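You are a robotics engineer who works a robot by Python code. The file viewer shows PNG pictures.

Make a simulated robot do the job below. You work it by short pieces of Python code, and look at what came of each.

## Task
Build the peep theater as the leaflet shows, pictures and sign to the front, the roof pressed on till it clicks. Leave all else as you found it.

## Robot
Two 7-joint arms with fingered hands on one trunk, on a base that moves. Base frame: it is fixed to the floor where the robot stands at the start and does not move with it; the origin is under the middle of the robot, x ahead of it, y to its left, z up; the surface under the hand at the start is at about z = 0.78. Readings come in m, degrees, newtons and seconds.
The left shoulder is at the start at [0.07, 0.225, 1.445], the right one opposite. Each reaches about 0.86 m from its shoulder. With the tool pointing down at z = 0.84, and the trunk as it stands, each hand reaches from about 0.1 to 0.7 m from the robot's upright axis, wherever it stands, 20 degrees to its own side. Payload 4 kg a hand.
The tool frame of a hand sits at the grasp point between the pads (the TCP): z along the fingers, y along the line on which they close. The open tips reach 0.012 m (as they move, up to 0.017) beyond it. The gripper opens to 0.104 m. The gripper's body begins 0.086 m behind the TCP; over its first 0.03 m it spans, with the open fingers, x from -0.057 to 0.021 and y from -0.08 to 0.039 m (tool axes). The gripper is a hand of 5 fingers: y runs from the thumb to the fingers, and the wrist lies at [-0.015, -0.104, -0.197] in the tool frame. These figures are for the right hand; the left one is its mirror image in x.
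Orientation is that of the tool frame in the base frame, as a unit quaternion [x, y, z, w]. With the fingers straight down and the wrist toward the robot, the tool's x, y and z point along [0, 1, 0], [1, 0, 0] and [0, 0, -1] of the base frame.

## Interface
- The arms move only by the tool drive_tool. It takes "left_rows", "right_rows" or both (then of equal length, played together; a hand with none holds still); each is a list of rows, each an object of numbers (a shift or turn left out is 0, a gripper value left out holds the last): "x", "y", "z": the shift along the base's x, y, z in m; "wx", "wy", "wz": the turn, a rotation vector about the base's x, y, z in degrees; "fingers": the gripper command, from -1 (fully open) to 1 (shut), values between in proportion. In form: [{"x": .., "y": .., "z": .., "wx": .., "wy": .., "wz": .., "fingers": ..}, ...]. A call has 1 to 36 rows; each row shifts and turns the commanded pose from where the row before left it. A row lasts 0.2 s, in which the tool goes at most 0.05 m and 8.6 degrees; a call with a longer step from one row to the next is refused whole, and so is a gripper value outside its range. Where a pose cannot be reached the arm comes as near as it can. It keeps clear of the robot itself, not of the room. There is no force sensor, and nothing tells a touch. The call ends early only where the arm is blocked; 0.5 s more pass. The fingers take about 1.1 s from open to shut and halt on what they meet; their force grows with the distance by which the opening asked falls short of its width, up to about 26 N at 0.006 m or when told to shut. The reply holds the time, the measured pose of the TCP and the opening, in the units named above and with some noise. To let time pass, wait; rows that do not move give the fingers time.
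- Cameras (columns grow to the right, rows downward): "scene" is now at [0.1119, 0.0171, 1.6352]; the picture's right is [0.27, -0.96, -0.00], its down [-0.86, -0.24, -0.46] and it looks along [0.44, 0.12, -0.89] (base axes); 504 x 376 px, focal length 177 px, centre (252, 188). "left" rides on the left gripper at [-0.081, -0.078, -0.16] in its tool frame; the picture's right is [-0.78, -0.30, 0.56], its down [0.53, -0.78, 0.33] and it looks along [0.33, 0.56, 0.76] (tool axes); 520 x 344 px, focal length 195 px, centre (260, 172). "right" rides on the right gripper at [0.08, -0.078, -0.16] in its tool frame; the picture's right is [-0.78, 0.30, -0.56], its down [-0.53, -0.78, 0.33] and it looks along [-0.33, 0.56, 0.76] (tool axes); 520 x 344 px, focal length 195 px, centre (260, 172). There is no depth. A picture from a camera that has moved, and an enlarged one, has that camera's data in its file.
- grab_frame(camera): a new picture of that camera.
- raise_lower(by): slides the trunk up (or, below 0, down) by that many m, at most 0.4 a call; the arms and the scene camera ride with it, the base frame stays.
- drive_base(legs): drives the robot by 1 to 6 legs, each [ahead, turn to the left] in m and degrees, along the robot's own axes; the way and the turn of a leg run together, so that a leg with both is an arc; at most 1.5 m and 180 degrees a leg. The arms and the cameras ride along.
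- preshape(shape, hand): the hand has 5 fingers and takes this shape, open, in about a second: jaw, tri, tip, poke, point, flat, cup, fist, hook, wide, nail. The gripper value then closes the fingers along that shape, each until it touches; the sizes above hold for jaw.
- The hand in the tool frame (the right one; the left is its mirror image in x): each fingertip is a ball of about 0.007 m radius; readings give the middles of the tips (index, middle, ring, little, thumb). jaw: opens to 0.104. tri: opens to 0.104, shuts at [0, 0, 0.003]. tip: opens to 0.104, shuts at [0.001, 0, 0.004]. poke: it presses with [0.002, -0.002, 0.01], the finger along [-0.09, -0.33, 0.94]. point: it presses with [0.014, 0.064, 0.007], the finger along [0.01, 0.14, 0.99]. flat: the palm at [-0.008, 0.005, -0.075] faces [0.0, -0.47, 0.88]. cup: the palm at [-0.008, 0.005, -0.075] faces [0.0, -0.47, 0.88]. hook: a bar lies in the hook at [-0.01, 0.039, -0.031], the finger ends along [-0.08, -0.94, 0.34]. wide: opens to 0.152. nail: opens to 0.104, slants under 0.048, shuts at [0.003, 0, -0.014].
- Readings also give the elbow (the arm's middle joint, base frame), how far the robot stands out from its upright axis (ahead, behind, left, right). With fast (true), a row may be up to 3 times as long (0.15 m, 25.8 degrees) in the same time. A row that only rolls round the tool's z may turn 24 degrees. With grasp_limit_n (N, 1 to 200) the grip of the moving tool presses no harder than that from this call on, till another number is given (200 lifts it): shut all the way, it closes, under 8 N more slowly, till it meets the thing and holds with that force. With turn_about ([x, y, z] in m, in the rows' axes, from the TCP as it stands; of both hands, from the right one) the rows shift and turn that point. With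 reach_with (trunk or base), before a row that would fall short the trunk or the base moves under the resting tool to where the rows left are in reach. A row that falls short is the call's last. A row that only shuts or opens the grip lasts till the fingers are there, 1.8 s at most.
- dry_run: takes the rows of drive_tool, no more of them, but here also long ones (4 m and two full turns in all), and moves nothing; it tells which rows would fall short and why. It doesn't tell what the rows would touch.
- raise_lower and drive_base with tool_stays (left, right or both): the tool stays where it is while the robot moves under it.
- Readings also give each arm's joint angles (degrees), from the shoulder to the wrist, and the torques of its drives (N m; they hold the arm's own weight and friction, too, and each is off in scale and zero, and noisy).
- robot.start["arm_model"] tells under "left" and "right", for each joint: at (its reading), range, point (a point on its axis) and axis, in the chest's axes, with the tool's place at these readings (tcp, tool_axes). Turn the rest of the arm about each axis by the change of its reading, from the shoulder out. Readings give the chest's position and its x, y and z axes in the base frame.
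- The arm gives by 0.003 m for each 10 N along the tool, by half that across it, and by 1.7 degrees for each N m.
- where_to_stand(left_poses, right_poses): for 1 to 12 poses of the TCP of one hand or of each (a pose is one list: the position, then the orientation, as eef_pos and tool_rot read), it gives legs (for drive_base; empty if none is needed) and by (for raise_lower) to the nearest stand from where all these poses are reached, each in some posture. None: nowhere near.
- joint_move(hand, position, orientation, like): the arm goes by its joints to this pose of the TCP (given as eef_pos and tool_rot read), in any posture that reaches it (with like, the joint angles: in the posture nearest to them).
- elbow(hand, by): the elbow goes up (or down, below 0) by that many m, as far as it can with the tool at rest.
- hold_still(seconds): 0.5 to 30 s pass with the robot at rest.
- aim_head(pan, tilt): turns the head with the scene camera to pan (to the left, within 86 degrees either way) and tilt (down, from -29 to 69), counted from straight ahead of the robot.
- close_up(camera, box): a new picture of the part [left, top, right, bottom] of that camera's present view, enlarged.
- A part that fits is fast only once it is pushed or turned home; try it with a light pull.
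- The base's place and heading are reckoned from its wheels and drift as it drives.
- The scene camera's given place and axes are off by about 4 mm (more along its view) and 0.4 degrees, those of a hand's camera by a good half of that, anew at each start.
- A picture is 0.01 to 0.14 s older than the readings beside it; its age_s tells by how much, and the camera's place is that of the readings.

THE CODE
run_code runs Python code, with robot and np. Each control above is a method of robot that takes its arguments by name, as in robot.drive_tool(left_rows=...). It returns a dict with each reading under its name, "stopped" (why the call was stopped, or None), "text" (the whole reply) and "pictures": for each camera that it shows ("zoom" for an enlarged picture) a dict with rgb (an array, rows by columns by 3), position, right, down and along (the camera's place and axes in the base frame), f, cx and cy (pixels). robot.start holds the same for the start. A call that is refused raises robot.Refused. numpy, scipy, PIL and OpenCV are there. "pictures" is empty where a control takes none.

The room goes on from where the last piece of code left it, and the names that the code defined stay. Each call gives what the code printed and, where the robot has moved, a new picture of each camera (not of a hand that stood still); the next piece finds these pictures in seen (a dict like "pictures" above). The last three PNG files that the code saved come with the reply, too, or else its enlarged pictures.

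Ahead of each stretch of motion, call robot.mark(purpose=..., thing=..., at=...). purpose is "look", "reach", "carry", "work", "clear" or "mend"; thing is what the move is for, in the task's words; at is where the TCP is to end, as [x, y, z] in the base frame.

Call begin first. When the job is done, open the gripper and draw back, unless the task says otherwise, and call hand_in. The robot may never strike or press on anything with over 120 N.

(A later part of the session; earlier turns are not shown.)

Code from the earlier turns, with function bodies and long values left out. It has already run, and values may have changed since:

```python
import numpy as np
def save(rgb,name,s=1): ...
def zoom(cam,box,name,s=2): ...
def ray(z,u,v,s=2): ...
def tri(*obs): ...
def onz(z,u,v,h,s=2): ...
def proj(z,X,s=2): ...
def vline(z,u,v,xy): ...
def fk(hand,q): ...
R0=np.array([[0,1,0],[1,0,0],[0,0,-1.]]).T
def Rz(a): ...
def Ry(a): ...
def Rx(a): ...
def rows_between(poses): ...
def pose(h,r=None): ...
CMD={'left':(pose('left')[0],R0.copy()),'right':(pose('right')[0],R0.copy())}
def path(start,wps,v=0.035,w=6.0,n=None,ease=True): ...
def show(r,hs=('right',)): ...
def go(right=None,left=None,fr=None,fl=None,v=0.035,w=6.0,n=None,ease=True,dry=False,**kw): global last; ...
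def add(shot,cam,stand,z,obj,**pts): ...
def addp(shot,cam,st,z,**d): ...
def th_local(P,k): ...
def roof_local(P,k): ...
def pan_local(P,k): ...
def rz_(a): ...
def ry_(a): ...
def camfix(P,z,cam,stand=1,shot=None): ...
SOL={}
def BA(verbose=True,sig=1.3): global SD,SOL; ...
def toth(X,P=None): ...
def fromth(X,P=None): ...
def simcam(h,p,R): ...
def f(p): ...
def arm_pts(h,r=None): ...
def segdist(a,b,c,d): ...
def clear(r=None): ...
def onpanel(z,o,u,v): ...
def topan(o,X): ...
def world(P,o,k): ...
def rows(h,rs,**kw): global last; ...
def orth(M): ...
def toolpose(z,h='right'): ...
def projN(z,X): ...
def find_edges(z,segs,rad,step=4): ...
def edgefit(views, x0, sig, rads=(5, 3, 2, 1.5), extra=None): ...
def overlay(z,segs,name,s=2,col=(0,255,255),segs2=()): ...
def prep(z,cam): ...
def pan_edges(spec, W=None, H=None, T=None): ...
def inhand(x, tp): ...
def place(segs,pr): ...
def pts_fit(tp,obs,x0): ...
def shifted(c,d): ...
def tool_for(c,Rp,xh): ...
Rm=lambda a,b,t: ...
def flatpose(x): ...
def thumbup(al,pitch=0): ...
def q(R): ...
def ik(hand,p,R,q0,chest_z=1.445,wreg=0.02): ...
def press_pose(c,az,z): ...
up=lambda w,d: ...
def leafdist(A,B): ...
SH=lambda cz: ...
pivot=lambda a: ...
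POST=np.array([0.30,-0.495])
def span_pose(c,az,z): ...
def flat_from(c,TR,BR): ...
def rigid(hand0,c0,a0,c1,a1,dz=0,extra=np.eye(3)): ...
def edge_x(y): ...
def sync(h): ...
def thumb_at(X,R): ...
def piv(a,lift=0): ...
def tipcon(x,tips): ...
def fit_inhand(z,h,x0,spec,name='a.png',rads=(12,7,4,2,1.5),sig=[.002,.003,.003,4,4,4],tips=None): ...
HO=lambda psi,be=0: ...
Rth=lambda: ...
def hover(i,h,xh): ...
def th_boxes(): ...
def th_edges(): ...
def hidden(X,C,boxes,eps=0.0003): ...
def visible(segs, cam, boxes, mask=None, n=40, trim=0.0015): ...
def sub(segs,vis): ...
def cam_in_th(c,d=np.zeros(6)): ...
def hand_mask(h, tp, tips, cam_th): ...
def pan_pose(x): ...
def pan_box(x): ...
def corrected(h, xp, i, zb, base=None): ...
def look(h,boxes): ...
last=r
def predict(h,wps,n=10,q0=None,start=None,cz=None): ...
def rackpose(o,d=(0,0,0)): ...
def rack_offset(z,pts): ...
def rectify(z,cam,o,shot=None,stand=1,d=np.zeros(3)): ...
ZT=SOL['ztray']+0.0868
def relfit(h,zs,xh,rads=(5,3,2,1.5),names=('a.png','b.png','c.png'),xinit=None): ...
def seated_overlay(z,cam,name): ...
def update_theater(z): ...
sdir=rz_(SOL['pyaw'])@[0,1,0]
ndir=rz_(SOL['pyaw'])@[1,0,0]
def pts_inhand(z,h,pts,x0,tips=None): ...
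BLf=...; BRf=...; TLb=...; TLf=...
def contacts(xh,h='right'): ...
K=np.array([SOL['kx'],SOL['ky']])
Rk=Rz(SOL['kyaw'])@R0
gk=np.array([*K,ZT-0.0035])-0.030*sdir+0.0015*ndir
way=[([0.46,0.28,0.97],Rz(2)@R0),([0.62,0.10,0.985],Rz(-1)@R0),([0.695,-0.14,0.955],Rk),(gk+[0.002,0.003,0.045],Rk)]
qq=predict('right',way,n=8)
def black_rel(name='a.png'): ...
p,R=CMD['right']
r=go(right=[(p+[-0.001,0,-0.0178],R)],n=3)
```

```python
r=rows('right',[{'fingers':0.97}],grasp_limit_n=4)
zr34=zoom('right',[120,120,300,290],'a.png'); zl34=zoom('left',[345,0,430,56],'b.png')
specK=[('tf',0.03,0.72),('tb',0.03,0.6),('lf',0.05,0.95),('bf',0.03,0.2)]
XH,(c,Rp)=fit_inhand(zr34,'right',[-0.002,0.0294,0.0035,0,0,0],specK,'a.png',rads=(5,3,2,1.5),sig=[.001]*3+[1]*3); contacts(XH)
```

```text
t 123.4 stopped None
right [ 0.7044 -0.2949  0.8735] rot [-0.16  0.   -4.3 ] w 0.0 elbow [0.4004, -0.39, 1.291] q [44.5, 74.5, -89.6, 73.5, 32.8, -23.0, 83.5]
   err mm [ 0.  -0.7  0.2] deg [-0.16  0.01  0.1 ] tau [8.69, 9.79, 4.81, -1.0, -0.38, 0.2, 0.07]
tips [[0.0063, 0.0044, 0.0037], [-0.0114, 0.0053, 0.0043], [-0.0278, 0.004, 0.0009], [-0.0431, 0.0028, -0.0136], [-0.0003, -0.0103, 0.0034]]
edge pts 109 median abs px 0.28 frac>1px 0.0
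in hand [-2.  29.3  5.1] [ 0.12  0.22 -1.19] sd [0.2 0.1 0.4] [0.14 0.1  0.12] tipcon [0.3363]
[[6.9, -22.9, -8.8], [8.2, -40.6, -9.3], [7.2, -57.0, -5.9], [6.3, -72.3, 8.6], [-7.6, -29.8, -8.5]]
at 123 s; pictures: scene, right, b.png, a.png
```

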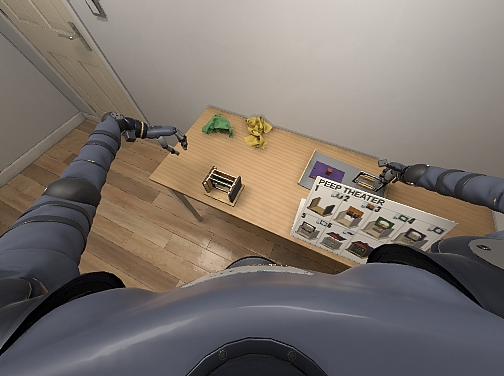

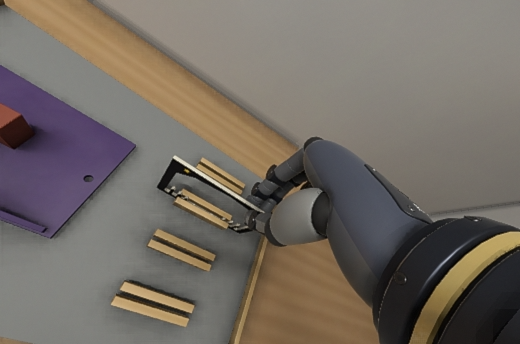

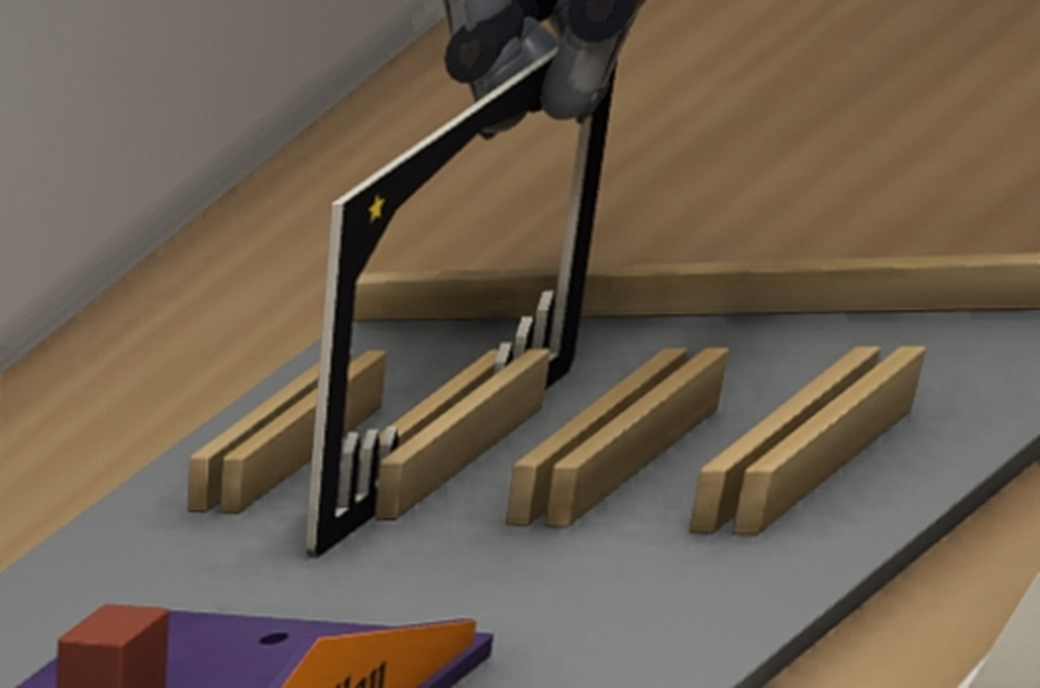

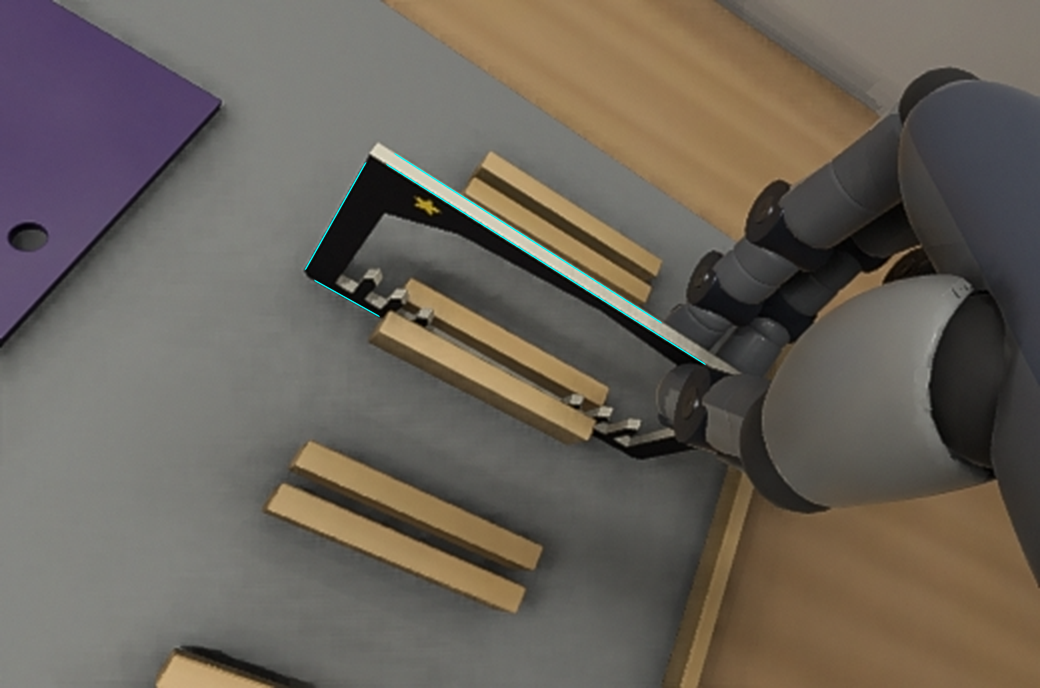

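```python
robot.mark(purpose='carry',thing='black picture frame',at=[0.364,0.314,0.892])
r=rows('right',[{'z':0.004},{'z':0.008},{'z':0.012},{'z':0.016},{'z':0.016},{'z':0.01}])
zr35=zoom('right',[120,120,300,290],'a.png'); zl35=zoom('left',[345,0,430,56],'b.png')
```

```text
t 125.0 stopped None
right [ 0.7017 -0.2946  0.9398] rot [-0.16 -0.16 -4.3 ] w 0.0 elbow [0.3779, -0.413, 1.3259] q [49.7, 82.8, -87.6, 84.3, 41.2, -29.4, 74.0]
   err mm [-2.7 -0.4  0.5] deg [-0.17 -0.16  0.1 ] tau [8.44, 9.16, 5.72, -0.76, -0.32, 0.24, 0.0]
tips [[0.0063, 0.0055, 0.0048], [-0.0107, 0.0052, 0.0044], [-0.0271, 0.0029, -0.0003], [-0.0419, 0.0002, -0.0116], [0.0004, -0.0087, 0.0039]]
at 125 s; pictures: scene, right, a.png, b.png
```

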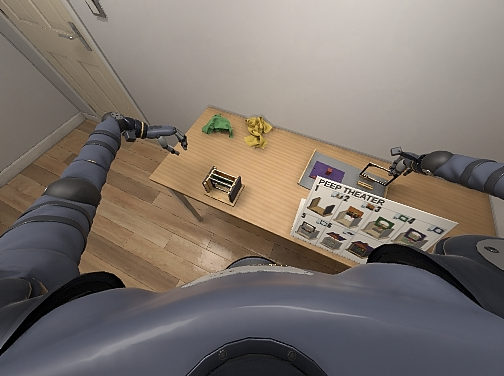

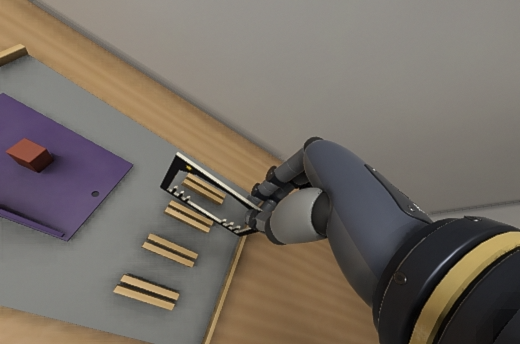

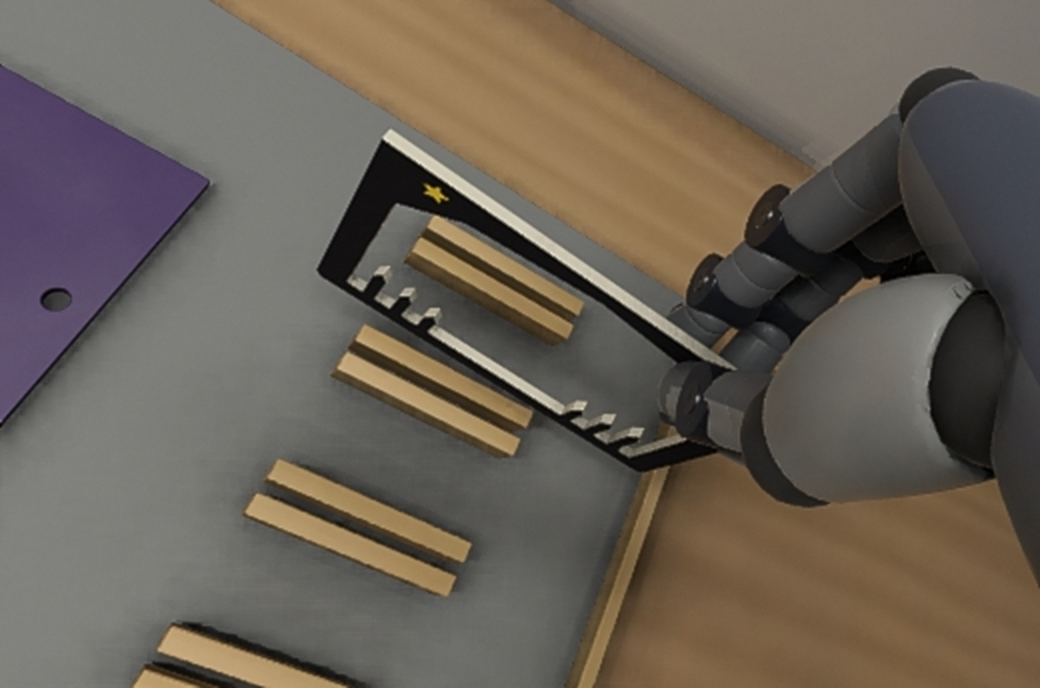

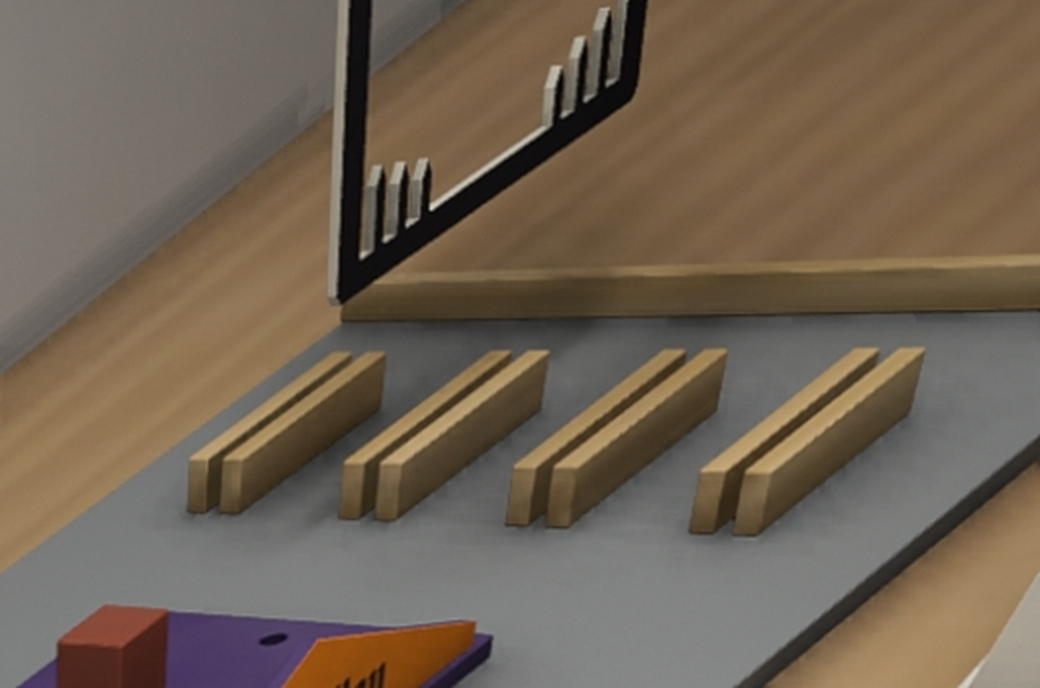

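```python
x0=pts_inhand(zr35,'right',[(TLf,(383,139)),(TLb,(389,130)),(BLf,(317,268)),(BRf,(641,473))],np.array([0.0,0.029,0.004,0,1,-4]))
specK=[('tf',0.03,0.72),('tb',0.03,0.6),('lf',0.05,0.95),('bf',0.03,0.97),('rf',0.65,0.95)]
XH,(c,Rp)=fit_inhand(zr35,'right',x0,specK,'a.png',rads=(3,2,1.5),sig=[.001]*3+[1]*3); contacts(XH)
a=hover(3,0.02,XH); b=hover(3,0.007,XH); Rc=CMD['right'][1]
way=[([0.695,-0.16,0.965],Rm(Rc,a[1],0.25)),([0.63,0.04,0.985],Rm(Rc,a[1],0.6)),([0.51,0.19,0.998],Rm(Rc,a[1],0.9)),(a[0]+[0.04,-0.035,0.004],a[1]),(a[0]+[0.004,-0.003,-0.003],a[1]),b]
predict('right',way,n=7); go(right=way,v=0.036,dry=True)
```

```text
pts [ 0.9 29.7  2.1] [-1.56  1.6  -4.8 ] [-0.8  0.   0.9 -0.3  0.2  0.5 -0.2 -0.4  0.5]
edge pts 148 median abs px 0.2 frac>1px 0.0
in hand [ 1.1 29.4  2.5] [-1.54  2.15 -4.41] sd [0.2 0.1 0.3] [0.14 0.06 0.08] tipcon [-0.1762]
[[6.4, -22.5, -7.7], [7.4, -39.5, -7.8], [6.2, -56.2, -3.6], [4.3, -71.4, 7.2], [-7.3, -29.5, -7.5]]
[ 0.698 -0.19   0.96 ] [ 54.  77. -85.  93.  36. -44.  79.] 0.0 E [ 0.4  -0.39  1.31] fore 0.154 upper 0.278 post 0.144
[ 0.68  -0.088  0.973] [ 57.  67. -83.  99.  32. -57.  85.] 0.0 E [ 0.43 -0.35  1.29] fore 0.154 upper 0.247 post 0.194
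[0.643 0.012 0.983] [ 59.  56. -83. 102.  29. -70.  90.] 0.0 E [ 0.46 -0.3   1.26] fore 0.143 upper 0.217 post 0.254
[0.591 0.101 0.992] [ 60.  43. -84. 103.  26. -82.  95.] 0.0 E [ 0.47 -0.23  1.24] fore 0.152 upper 0.194 post 0.318
[0.519 0.181 0.998] [ 60.  29. -85. 103.  24. -93. 101.] 0.0 E [ 0.47 -0.15  1.22] fore 0.162 upper 0.172 post 0.385
[0.439 0.25  0.996] [  59.   14.  -87.   99.   22. -101.  107.] 0.0 E [ 0.45 -0.07  1.2 ] fore 0.155 upper 0.155 post 0.451
[0.364 0.314 0.977] [  56.   -2.  -90.   87.   19. -104.  111.] 0.0 E [0.39 0.01 1.18] fore 0.158 upper 0.158 post 0.511
25 every row is in reach
right fingertips at the last pose, as now bent (base frame): [[0.366, 0.32, 0.971], [0.368, 0.303, 0.972], [0.368, 0.287, 0.976], [0.366, 0.271, 0.987], [0.353, 0.312, 0.972]]
at 125 s; pictures: scene, a.png
```

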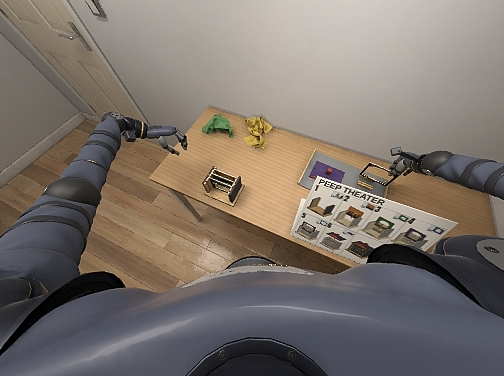

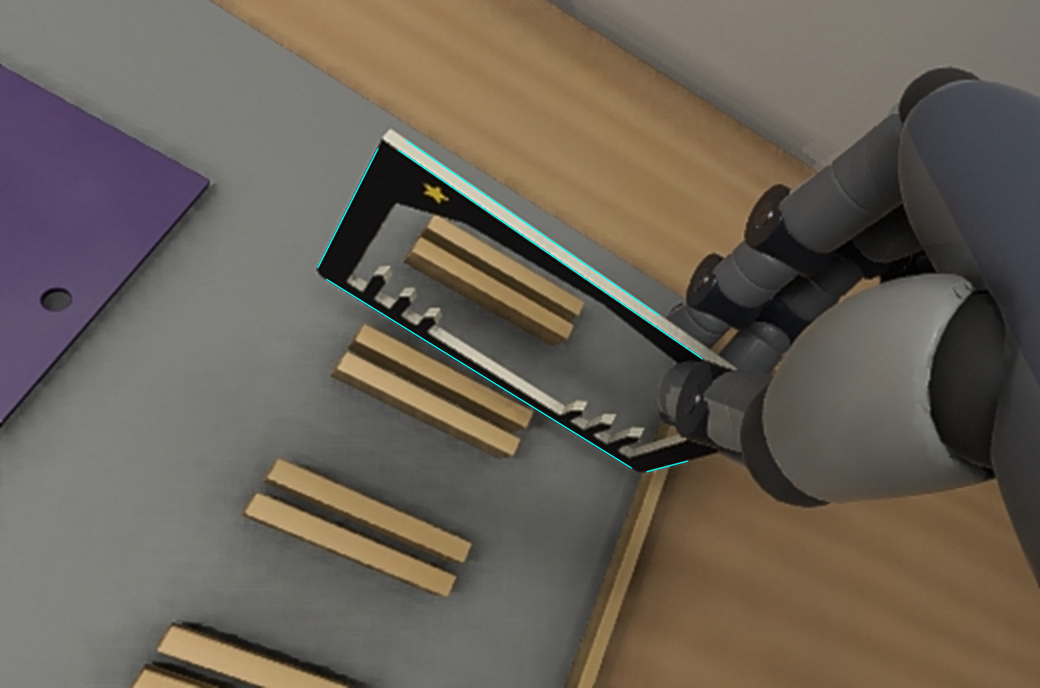

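```python
print([ (np.round(p,3)) for p,_ in way])
r=go(right=way,v=0.036)
print(r['text'][:1500] if isinstance(r,dict) else r)
```

```text
[array([ 0.695, -0.16 ,  0.965]), array([0.63 , 0.04 , 0.985]), array([0.51 , 0.19 , 0.998]), array([0.404, 0.279, 0.994]), array([0.368, 0.311, 0.987]), array([0.364, 0.314, 0.977])]
t 130.5 stopped None
right [0.3636 0.311  0.9771] rot [ 1.7  -2.19  5.35] w 0.0 elbow [0.3966, 0.0079, 1.184] q [56.8, -1.6, -91.1, 88.2, 20.0, -103.7, 111.7]
   err mm [-0.1 -2.9 -0.3] deg [ 0.15 -0.05 -0.05] tau [14.51, -3.79, 5.28, 2.4, -0.86, -0.12, -0.03]
time: 130.5
left_eef_pos: [0.4088, 0.5301, 0.9785]
left_tool_rot: [0.842, 0.506, -0.098, 0.162]
left_gripper_width: 0.0233
left_shape: jaw
left_fingertips: [[-0.0057, 0.0171, 0.0043], [0.011, 0.0173, 0.0036], [0.0276, 0.0188, 0.0], [0.0432, 0.0198, -0.0119], [-0.0008, -0.0191, 0.0031]]
left_joint angles: [51.8, 30.1, -39.0, 39.6, 99.3, -76.2, -64.5]
left_joint torques: [17.02, 4.57, 4.0, 3.35, 0.98, 0.04, -0.02]
left_elbow: [0.0735, 0.4863, 1.1987]
right_eef_pos: [0.3636, 0.311, 0.9771]
right_tool_rot: [0.673, 0.739, 0.024, 0.003]
right_gripper_width: 0.0
right_shape: jaw
right_fingertips: [[0.0062, 0.0057, 0.0046], [-0.0107, 0.0052, 0.0044], [-0.0271, 0.0056, 0.0007], [-0.0419, 0.0002, -0.0116], [-0.0007, -0.0084, 0.004]]
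right_joint angles: [56.8, -1.6, -91.1, 88.2, 20.0, -103.7, 111.7]
right_joint torques: [14.51, -3.79, 5.28, 2.4, -0.86, -0.12, -0.03]
right_elbow: [0.3966, 0.0079, 1.184]
right joints allow a turn about the tool's z of: [60.0, -100.0]
trunk travel left (down, up): [-0.86, 0.08]
robot x, y, heading: [-0.0048, -0.0034, 30.4]
stands out: [0.7, 0.27, 0.466, 0.308]
chest position: [-0.0009, 0.0001, 1.3653]
chest axes: [[0.8628, 0.5056, -0.0002], [-0.5056, 0.8628, -0.0002], [0.0001, 0.0002, 1.0]]
head pan, tilt: [-5.0, 62.1]
at 130 s; pictures: scene, right
```

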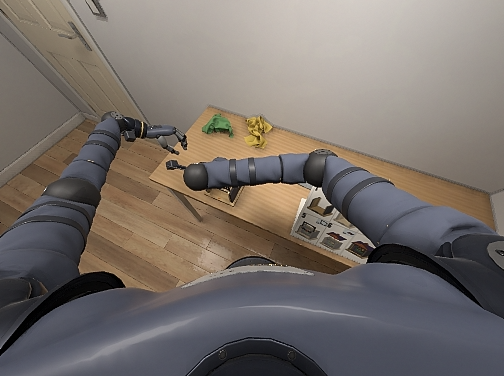

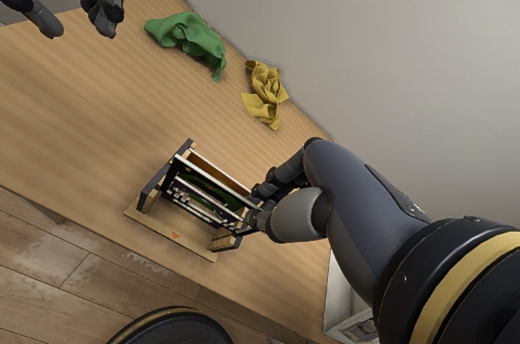

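```python
import inspect
BXR=[('right',[100,120,310,300]),('left',[310,70,460,250])]
z=look('right',BXR)
XP,XH2=relfit('right',z,XH)
print(XP,XH2)
```

```text
edge pts 93 median abs px 0.32 frac>1px 0.06
edge pts 179 median abs px 0.22 frac>1px 0.04
 score 359 [-34.5   0.4 180.6] [-3.88 -0.36 -0.53]
 score 378 [-35.6  -0.2 181.6] [-3.52 -0.86 -0.11]
 score 420 [-36.4  -2.4 183.9] [-0.94  0.26  1.2 ]
 cam right [ 0.6  0.  -2.2] [ 0.12 -0.07 -0.01]
 cam left [ 0.5 -0.1 -0.6] [ 0.02  0.05 -0.21]
panel top [-36.4  -2.4 183.9] rot [-0.94  0.26  1.2 ] sd [0.2  0.26 0.36] [0.18 0.08 0.07]
bottom L [-38.   56.1  94.2] R [-35.5 -63.9  96.1] in hand [ 0.6 30.8  2.7] [-2.64  2.65 -3.19] tipcon [1.8]
[-0.0364 -0.0024  0.1839 -0.9373  0.2579  1.1993] [ 0.0006  0.0308  0.0027 -2.6424  2.645  -3.1882]
at 130 s; pictures: a.png, b.png
```

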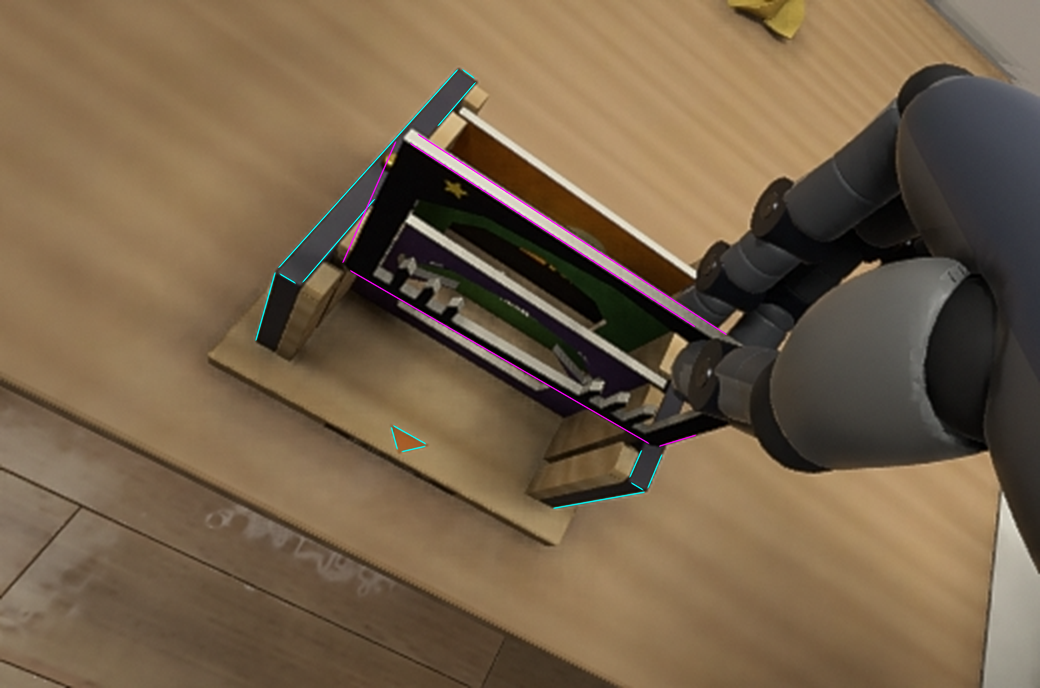

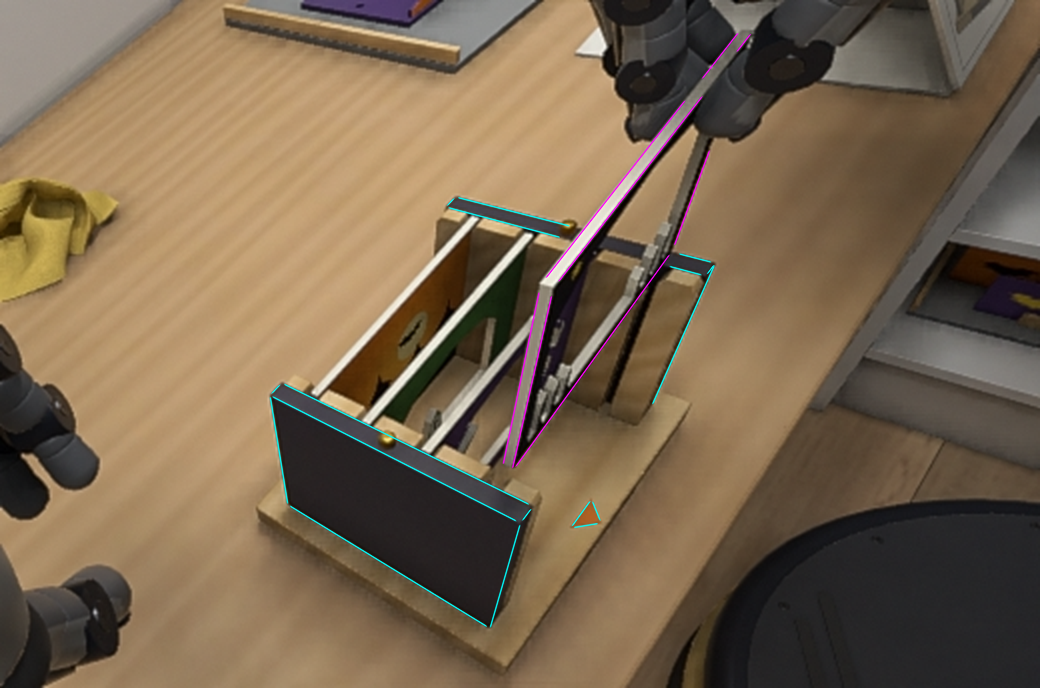

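```python
XH=XH2
tgt=corrected('right',XP,3,0.092)
print(((tgt[0]-CMD['right'][0])*1000).round(1))
r=go(right=[tgt],n=2)
z=look('right',BXR)
XP,XH=relfit('right',z,XH)
```

```text
[-0.2  2.4 -3.6]
t 131.9 stopped None
right [0.3634 0.3147 0.9727] rot [ 2.27 -2.59  4.29] w 0.0 elbow [0.3931, 0.0085, 1.1828] q [56.3, -2.3, -91.1, 87.1, 19.3, -103.6, 112.7]
   err mm [-0.  -1.6 -1.1] deg [-0.19 -0.16  0.1 ] tau [14.02, -4.29, 4.75, 3.21, -0.91, -0.32, 0.04]
edge pts 74 median abs px 0.23 frac>1px 0.09
edge pts 182 median abs px 0.23 frac>1px 0.05
 score 416 [-36.5  -0.3 180.4] [0.28 0.14 0.29]
 score 416 [-36.6  -0.3 180.4] [0.3  0.12 0.3 ]
 score 416 [-36.6  -0.3 180.4] [0.28 0.13 0.28]
 cam right [-0.6 -1.3 -1. ] [-0.   -0.02  0.06]
 cam left [ 0.5 -0.1 -0.4] [ 0.06  0.04 -0.15]
panel top [-36.6  -0.3 180.4] rot [0.28 0.13 0.28] sd [0.18 0.17 0.29] [0.13 0.07 0.07]
bottom L [-37.1  60.1  91.9] R [-36.5 -59.9  91.4] in hand [ 0.9 29.3  2.1] [-2.08  2.73 -3.  ] tipcon [-0.5]
at 132 s; pictures: scene, right, a.png, b.png
```

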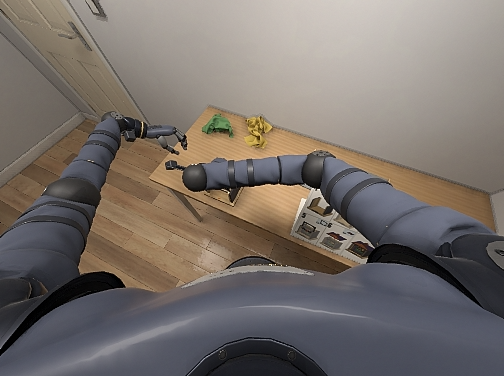

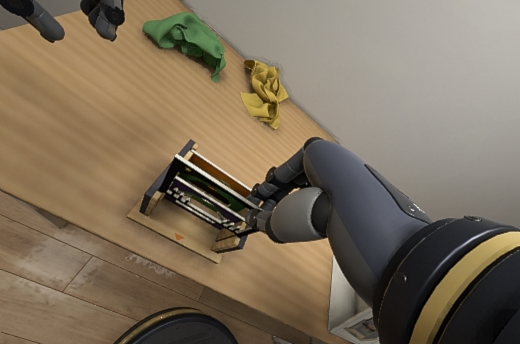

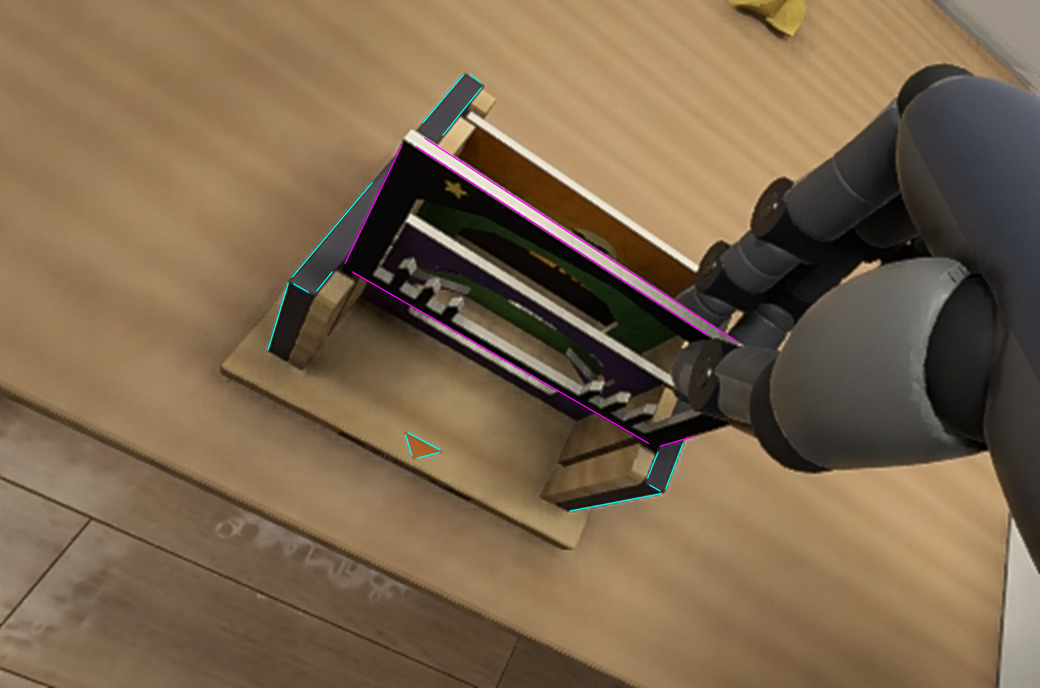

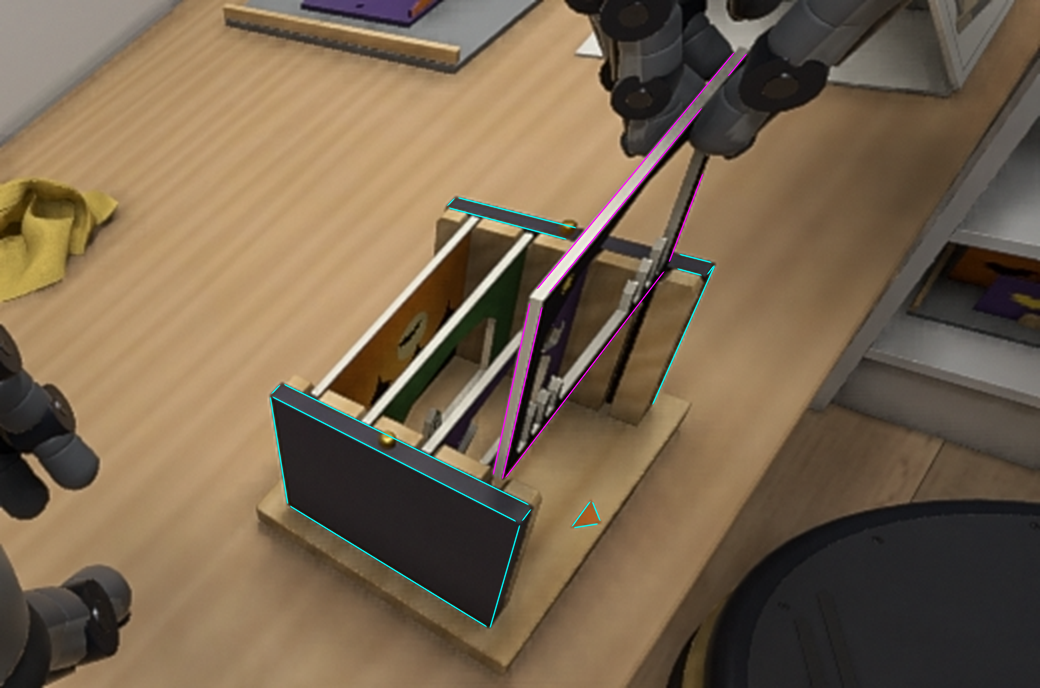

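```python
t0=corrected('right',XP,3,0.0905)
t1=corrected('right',XP,3,0.074)
r=go(right=[t0,t1],v=0.005)
z=look('right',BXR)
XP,XH=relfit('right',z,XH)
```

```text
t 133.2 stopped None
right [0.3618 0.316  0.9553] rot [ 2.35 -2.51  3.97] w 0.0 elbow [0.3862, 0.0063, 1.178] q [54.8, -2.8, -91.9, 84.5, 18.0, -101.8, 113.2]
   err mm [-2.  -0.6 -1. ] deg [0.17 0.07 0.06] tau [13.75, -4.29, 4.78, 2.89, -0.88, -0.13, 0.06]
edge pts 90 median abs px 0.22 frac>1px 0.1
edge pts 187 median abs px 0.23 frac>1px 0.05
 score 412 [-36.1   0.4 164.1] [ 0.4   0.03 -0.32]
 score 408 [-36.8   0.4 166. ] [ 0.35 -1.32 -0.32]
 score 413 [-36.1   0.4 164.1] [ 0.4   0.03 -0.32]
 cam right [ 1.4 -0.9 -0.6] [ 0.04 -0.03  0.07]
 cam left [ 0.4 -0.1 -0.4] [ 0.04 -0.   -0.13]
panel top [-36.1   0.4 164.1] rot [ 0.4   0.03 -0.32] sd [0.17 0.17 0.34] [0.16 0.08 0.08]
bottom L [-35.8  61.   75.7] R [-36.5 -59.   74.9] in hand [ 0.9 29.3  2.4] [-1.98  2.68 -3.11] tipcon [0.8]
at 133 s; pictures: scene, right, a.png, b.png
```

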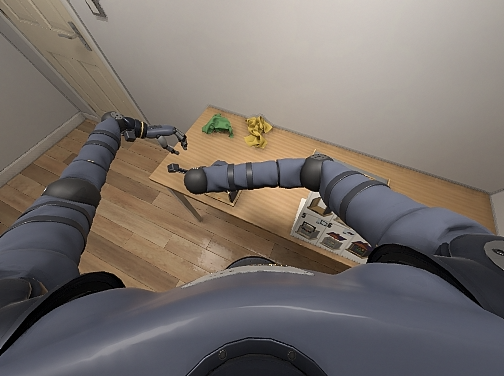

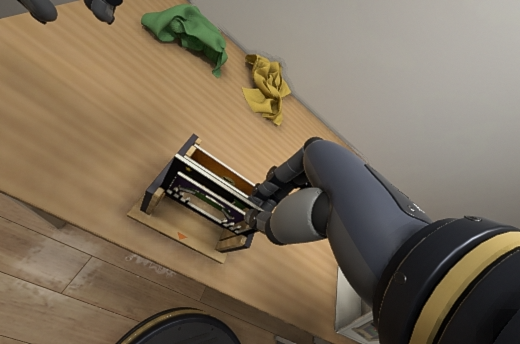

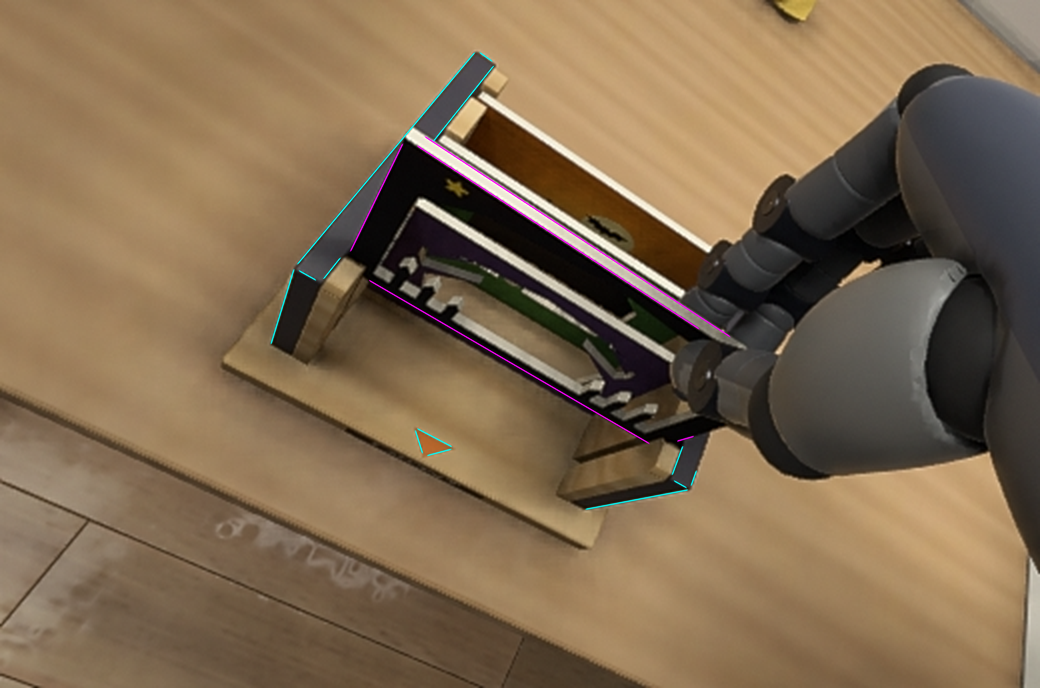

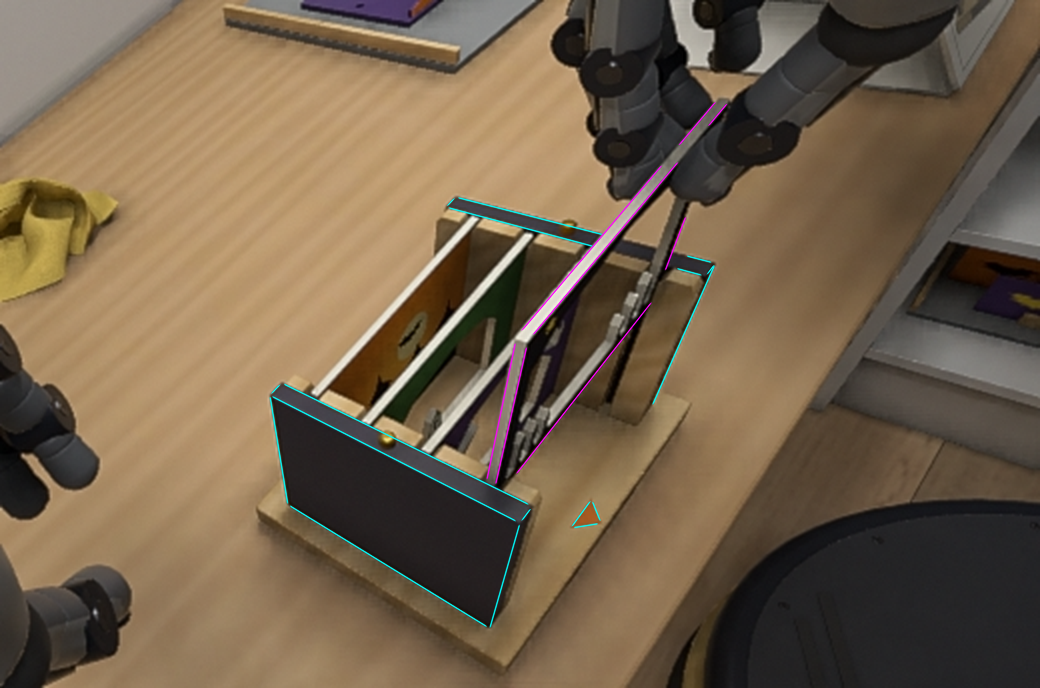

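```python
for zb in (0.012,0.014):
    p,R=corrected('right',XP,3,zb)
    off=pose('right')[0]-CMD['right'][0]
    print(zb,[ (toth(p+off+R@np.array(t))*1000).round(1).tolist() for t in last['right_fingertips']])
print(th_boxes())
```

```text
0.012 [[-30.8, -21.0, 93.2], [-30.3, -37.9, 92.8], [-29.2, -54.3, 96.1], [-34.2, -69.8, 107.7], [-44.0, -28.4, 93.5]]
0.014 [[-30.8, -21.0, 95.2], [-30.3, -37.9, 94.8], [-29.2, -54.3, 98.1], [-34.2, -69.8, 109.7], [-44.0, -28.4, 95.5]]
[(array([0.    , 0.0658, 0.045 ]), array([[1., 0., 0.],
       [0., 1., 0.],
       [0., 0., 1.]]), array([0.0499, 0.004 , 0.045 ])), (array([-0.0439,  0.0588,  0.0445]), array([[1., 0., 0.],
       [0., 1., 0.],
       [0., 0., 1.]]), array([0.006 , 0.003 , 0.0445])), (array([-0.024 ,  0.0588,  0.0445]), array([[1., 0., 0.],
       [0., 1., 0.],
       [0., 0., 1.]]), array([0.0101, 0.003 , 0.0445])), (array([0.    , 0.0588, 0.0445]), array([[1., 0., 0.],
       [0., 1., 0.],
       [0., 0., 1.]]), array([0.0101, 0.003 , 0.0445])), (array([0.024 , 0.0588, 0.0445]), array([[1., 0., 0.],
       [0., 1., 0.],
       [0., 0., 1.]]), array([0.0101, 0.003 , 0.0445])), (array([0.0439, 0.0588, 0.0445]), array([[1., 0., 0.],
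       [0., 1., 0.],
       [0., 0., 1.]]), array([0.006 , 0.003 , 0.0445])), (array([ 0.    , -0.0658,  0.045 ]), array([[1., 0., 0.],
       [0., 1., 0.],
       [0., 0., 1.]]), array([0.0499, 0.004 , 0.045 ])), (array([-0.0439, -0.0588,  0.0445]), array([[1., 0., 0.],
       [0., 1., 0.],
       [0., 0., 1.]]), array([0.006 , 0.003 , 0.0445])), (array([-0.024 , -0.0588,  0.0445]), array([[1., 0., 0.],
       [0., 1., 0.],
       [0., 0., 1.]]), array([0.0101, 0.003 , 0.0445])), (array([ 0.    , -0.0588,  0.0445]), array([[1., 0., 0.],
       [0., 1., 0.],
       [0., 0., 1.]]), array([0.0101, 0.003 , 0.0445])), (array([ 0.024 , -0.0588,  0.0445]), array([[1., 0., 0.],
       [0., 1., 0.],
       [0., 0., 1.]]), array([0.0101, 0.003 , 0.0445])), (array([ 0.0439, -0.0588,  0.0445]), array([[1., 0., 0.],
       [0., 1., 0.],
       [0., 0., 1.]]), array([0.006 , 0.003 , 0.0445]))]
at 133 s; pictures: none, as the robot has not moved
```

```python
t1=corrected('right',XP,3,0.022)
t2=corrected('right',XP,3,0.0138)
r=go(right=[t1,t2],v=0.011)
z=look('right',BXR)
XP,XH=relfit('right',z,XH)
```

```text
t 134.9 stopped None
right [0.3622 0.3142 0.8942] rot [ 1.7  -2.68  4.38] w 0.0 elbow [0.3646, 0.0029, 1.1487] q [48.9, -4.2, -93.7, 75.6, 12.6, -94.3, 112.9]
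   err mm [-1.9 -2.  -0.8] deg [-0.09 -0.09  0.13] tau [13.72, -5.27, 4.53, 2.98, -0.92, -0.27, 0.0]
edge pts 85 median abs px 0.26 frac>1px 0.15
edge pts 150 median abs px 0.24 frac>1px 0.04
 score 315 [-36.9  -0.7 102.4] [ 1.27 -0.08  0.2 ]
 score 315 [-36.9  -0.7 102.3] [ 1.3  -0.08  0.2 ]
 score 316 [-37.2   0.7 102.9] [ 1.57 -0.14  0.32]
 cam right [ 1.1 -0.8 -0.2] [0.01 0.07 0.05]
 cam left [ 0.3 -0.2 -0.5] [ 0.03 -0.11 -0.12]
panel top [-37.2   0.7 102.9] rot [ 1.57 -0.14  0.32] sd [0.2  0.23 0.48] [0.41 0.09 0.14]
bottom L [-37.3  63.1  15.8] R [-36.6 -56.9  12.5] in hand [ 0.5 30.5  3.7] [-0.11  2.47 -2.99] tipcon [1.7]
at 135 s; pictures: scene, right, a.png, b.png
```

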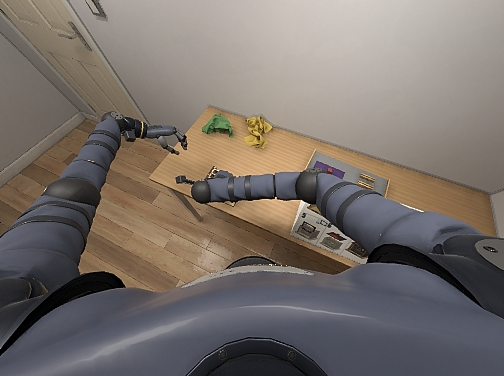

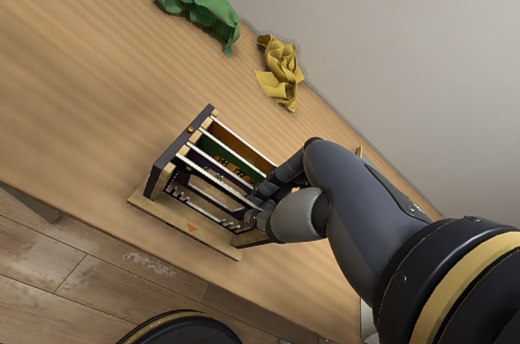

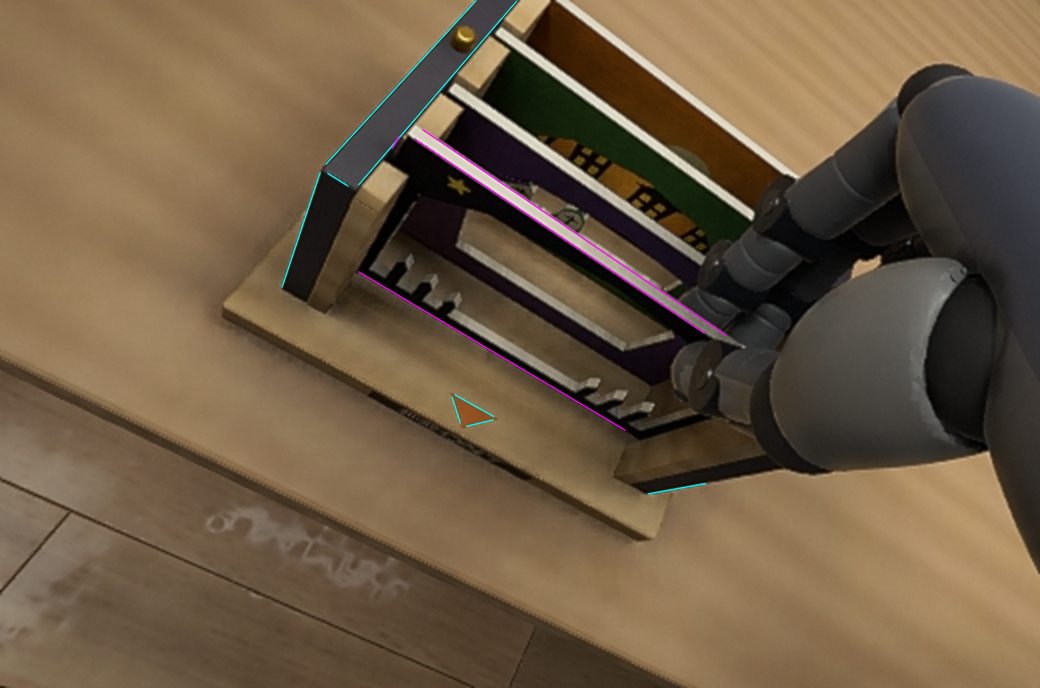

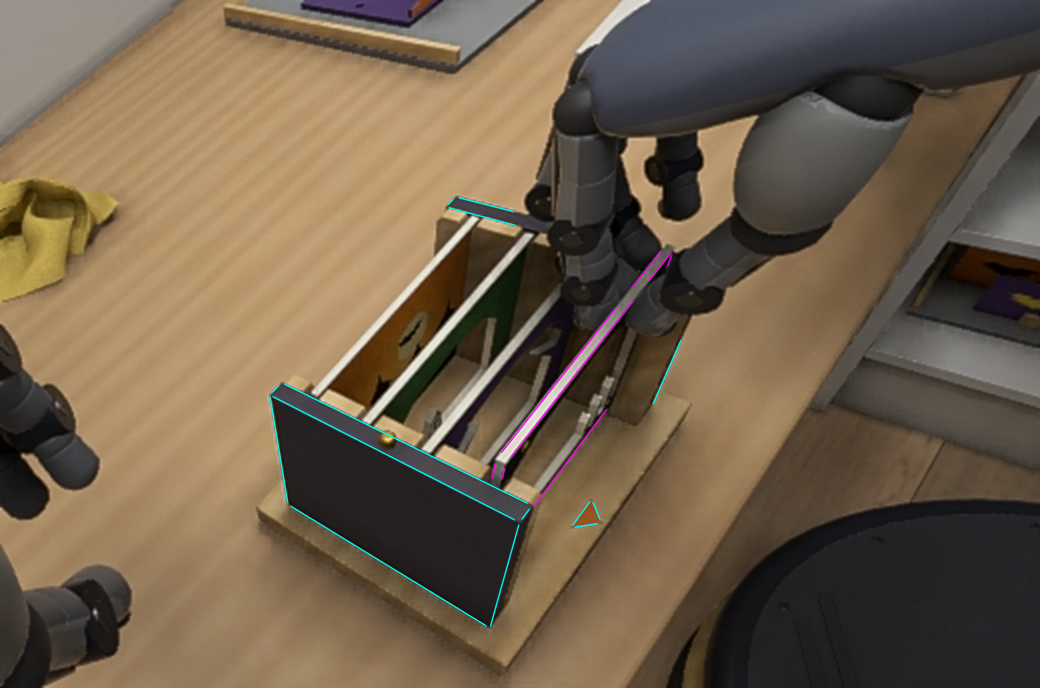

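```python
p=CMD['right'][0]
robot.mark(purpose='clear',thing='black picture frame',at=[float(p[0]),float(p[1]),float(p[2]+0.043)])
r=rows('right',[{'fingers':0.8},{'z':0.008,'fingers':0.7},{'z':0.017,'fingers':0.55},{'z':0.018}])
SEATED=[0,1,2,3]
z=look('right',[('right',[100,110,310,300]),('left',[310,70,460,250])])
seated_overlay(z[0][1],'right','a.png'); seated_overlay(z[1][1],'left','b.png')
```

```text
t 137.0 stopped None
right [0.3626 0.3154 0.9349] rot [ 1.7  -2.68  4.38] w 0.0237 elbow [0.3736, 0.0049, 1.1625] q [51.3, -3.1, -90.7, 82.0, 14.1, -100.2, 111.0]
   err mm [-1.5 -0.8 -3.1] deg [-0.09 -0.09  0.13] tau [14.12, -4.7, 4.91, 2.96, -0.81, -0.27, 0.0]
tips [[0.0064, 0.0181, 0.0046], [-0.0109, 0.0191, 0.0044], [-0.0273, 0.0194, -0.0005], [-0.0416, 0.0212, -0.012], [0.0006, -0.0201, 0.0025]]
edge pts 142 median abs px 0.34 frac>1px 0.13
right [ 0.7 -2.1 -0.6] [-0.   -0.01 -0.  ]
edge pts 209 median abs px 0.21 frac>1px 0.05
left [ 0.4 -0.1 -0.4] [ 0.02 -0.01 -0.05]
at 137 s; pictures: scene, right, a.png, b.png
```

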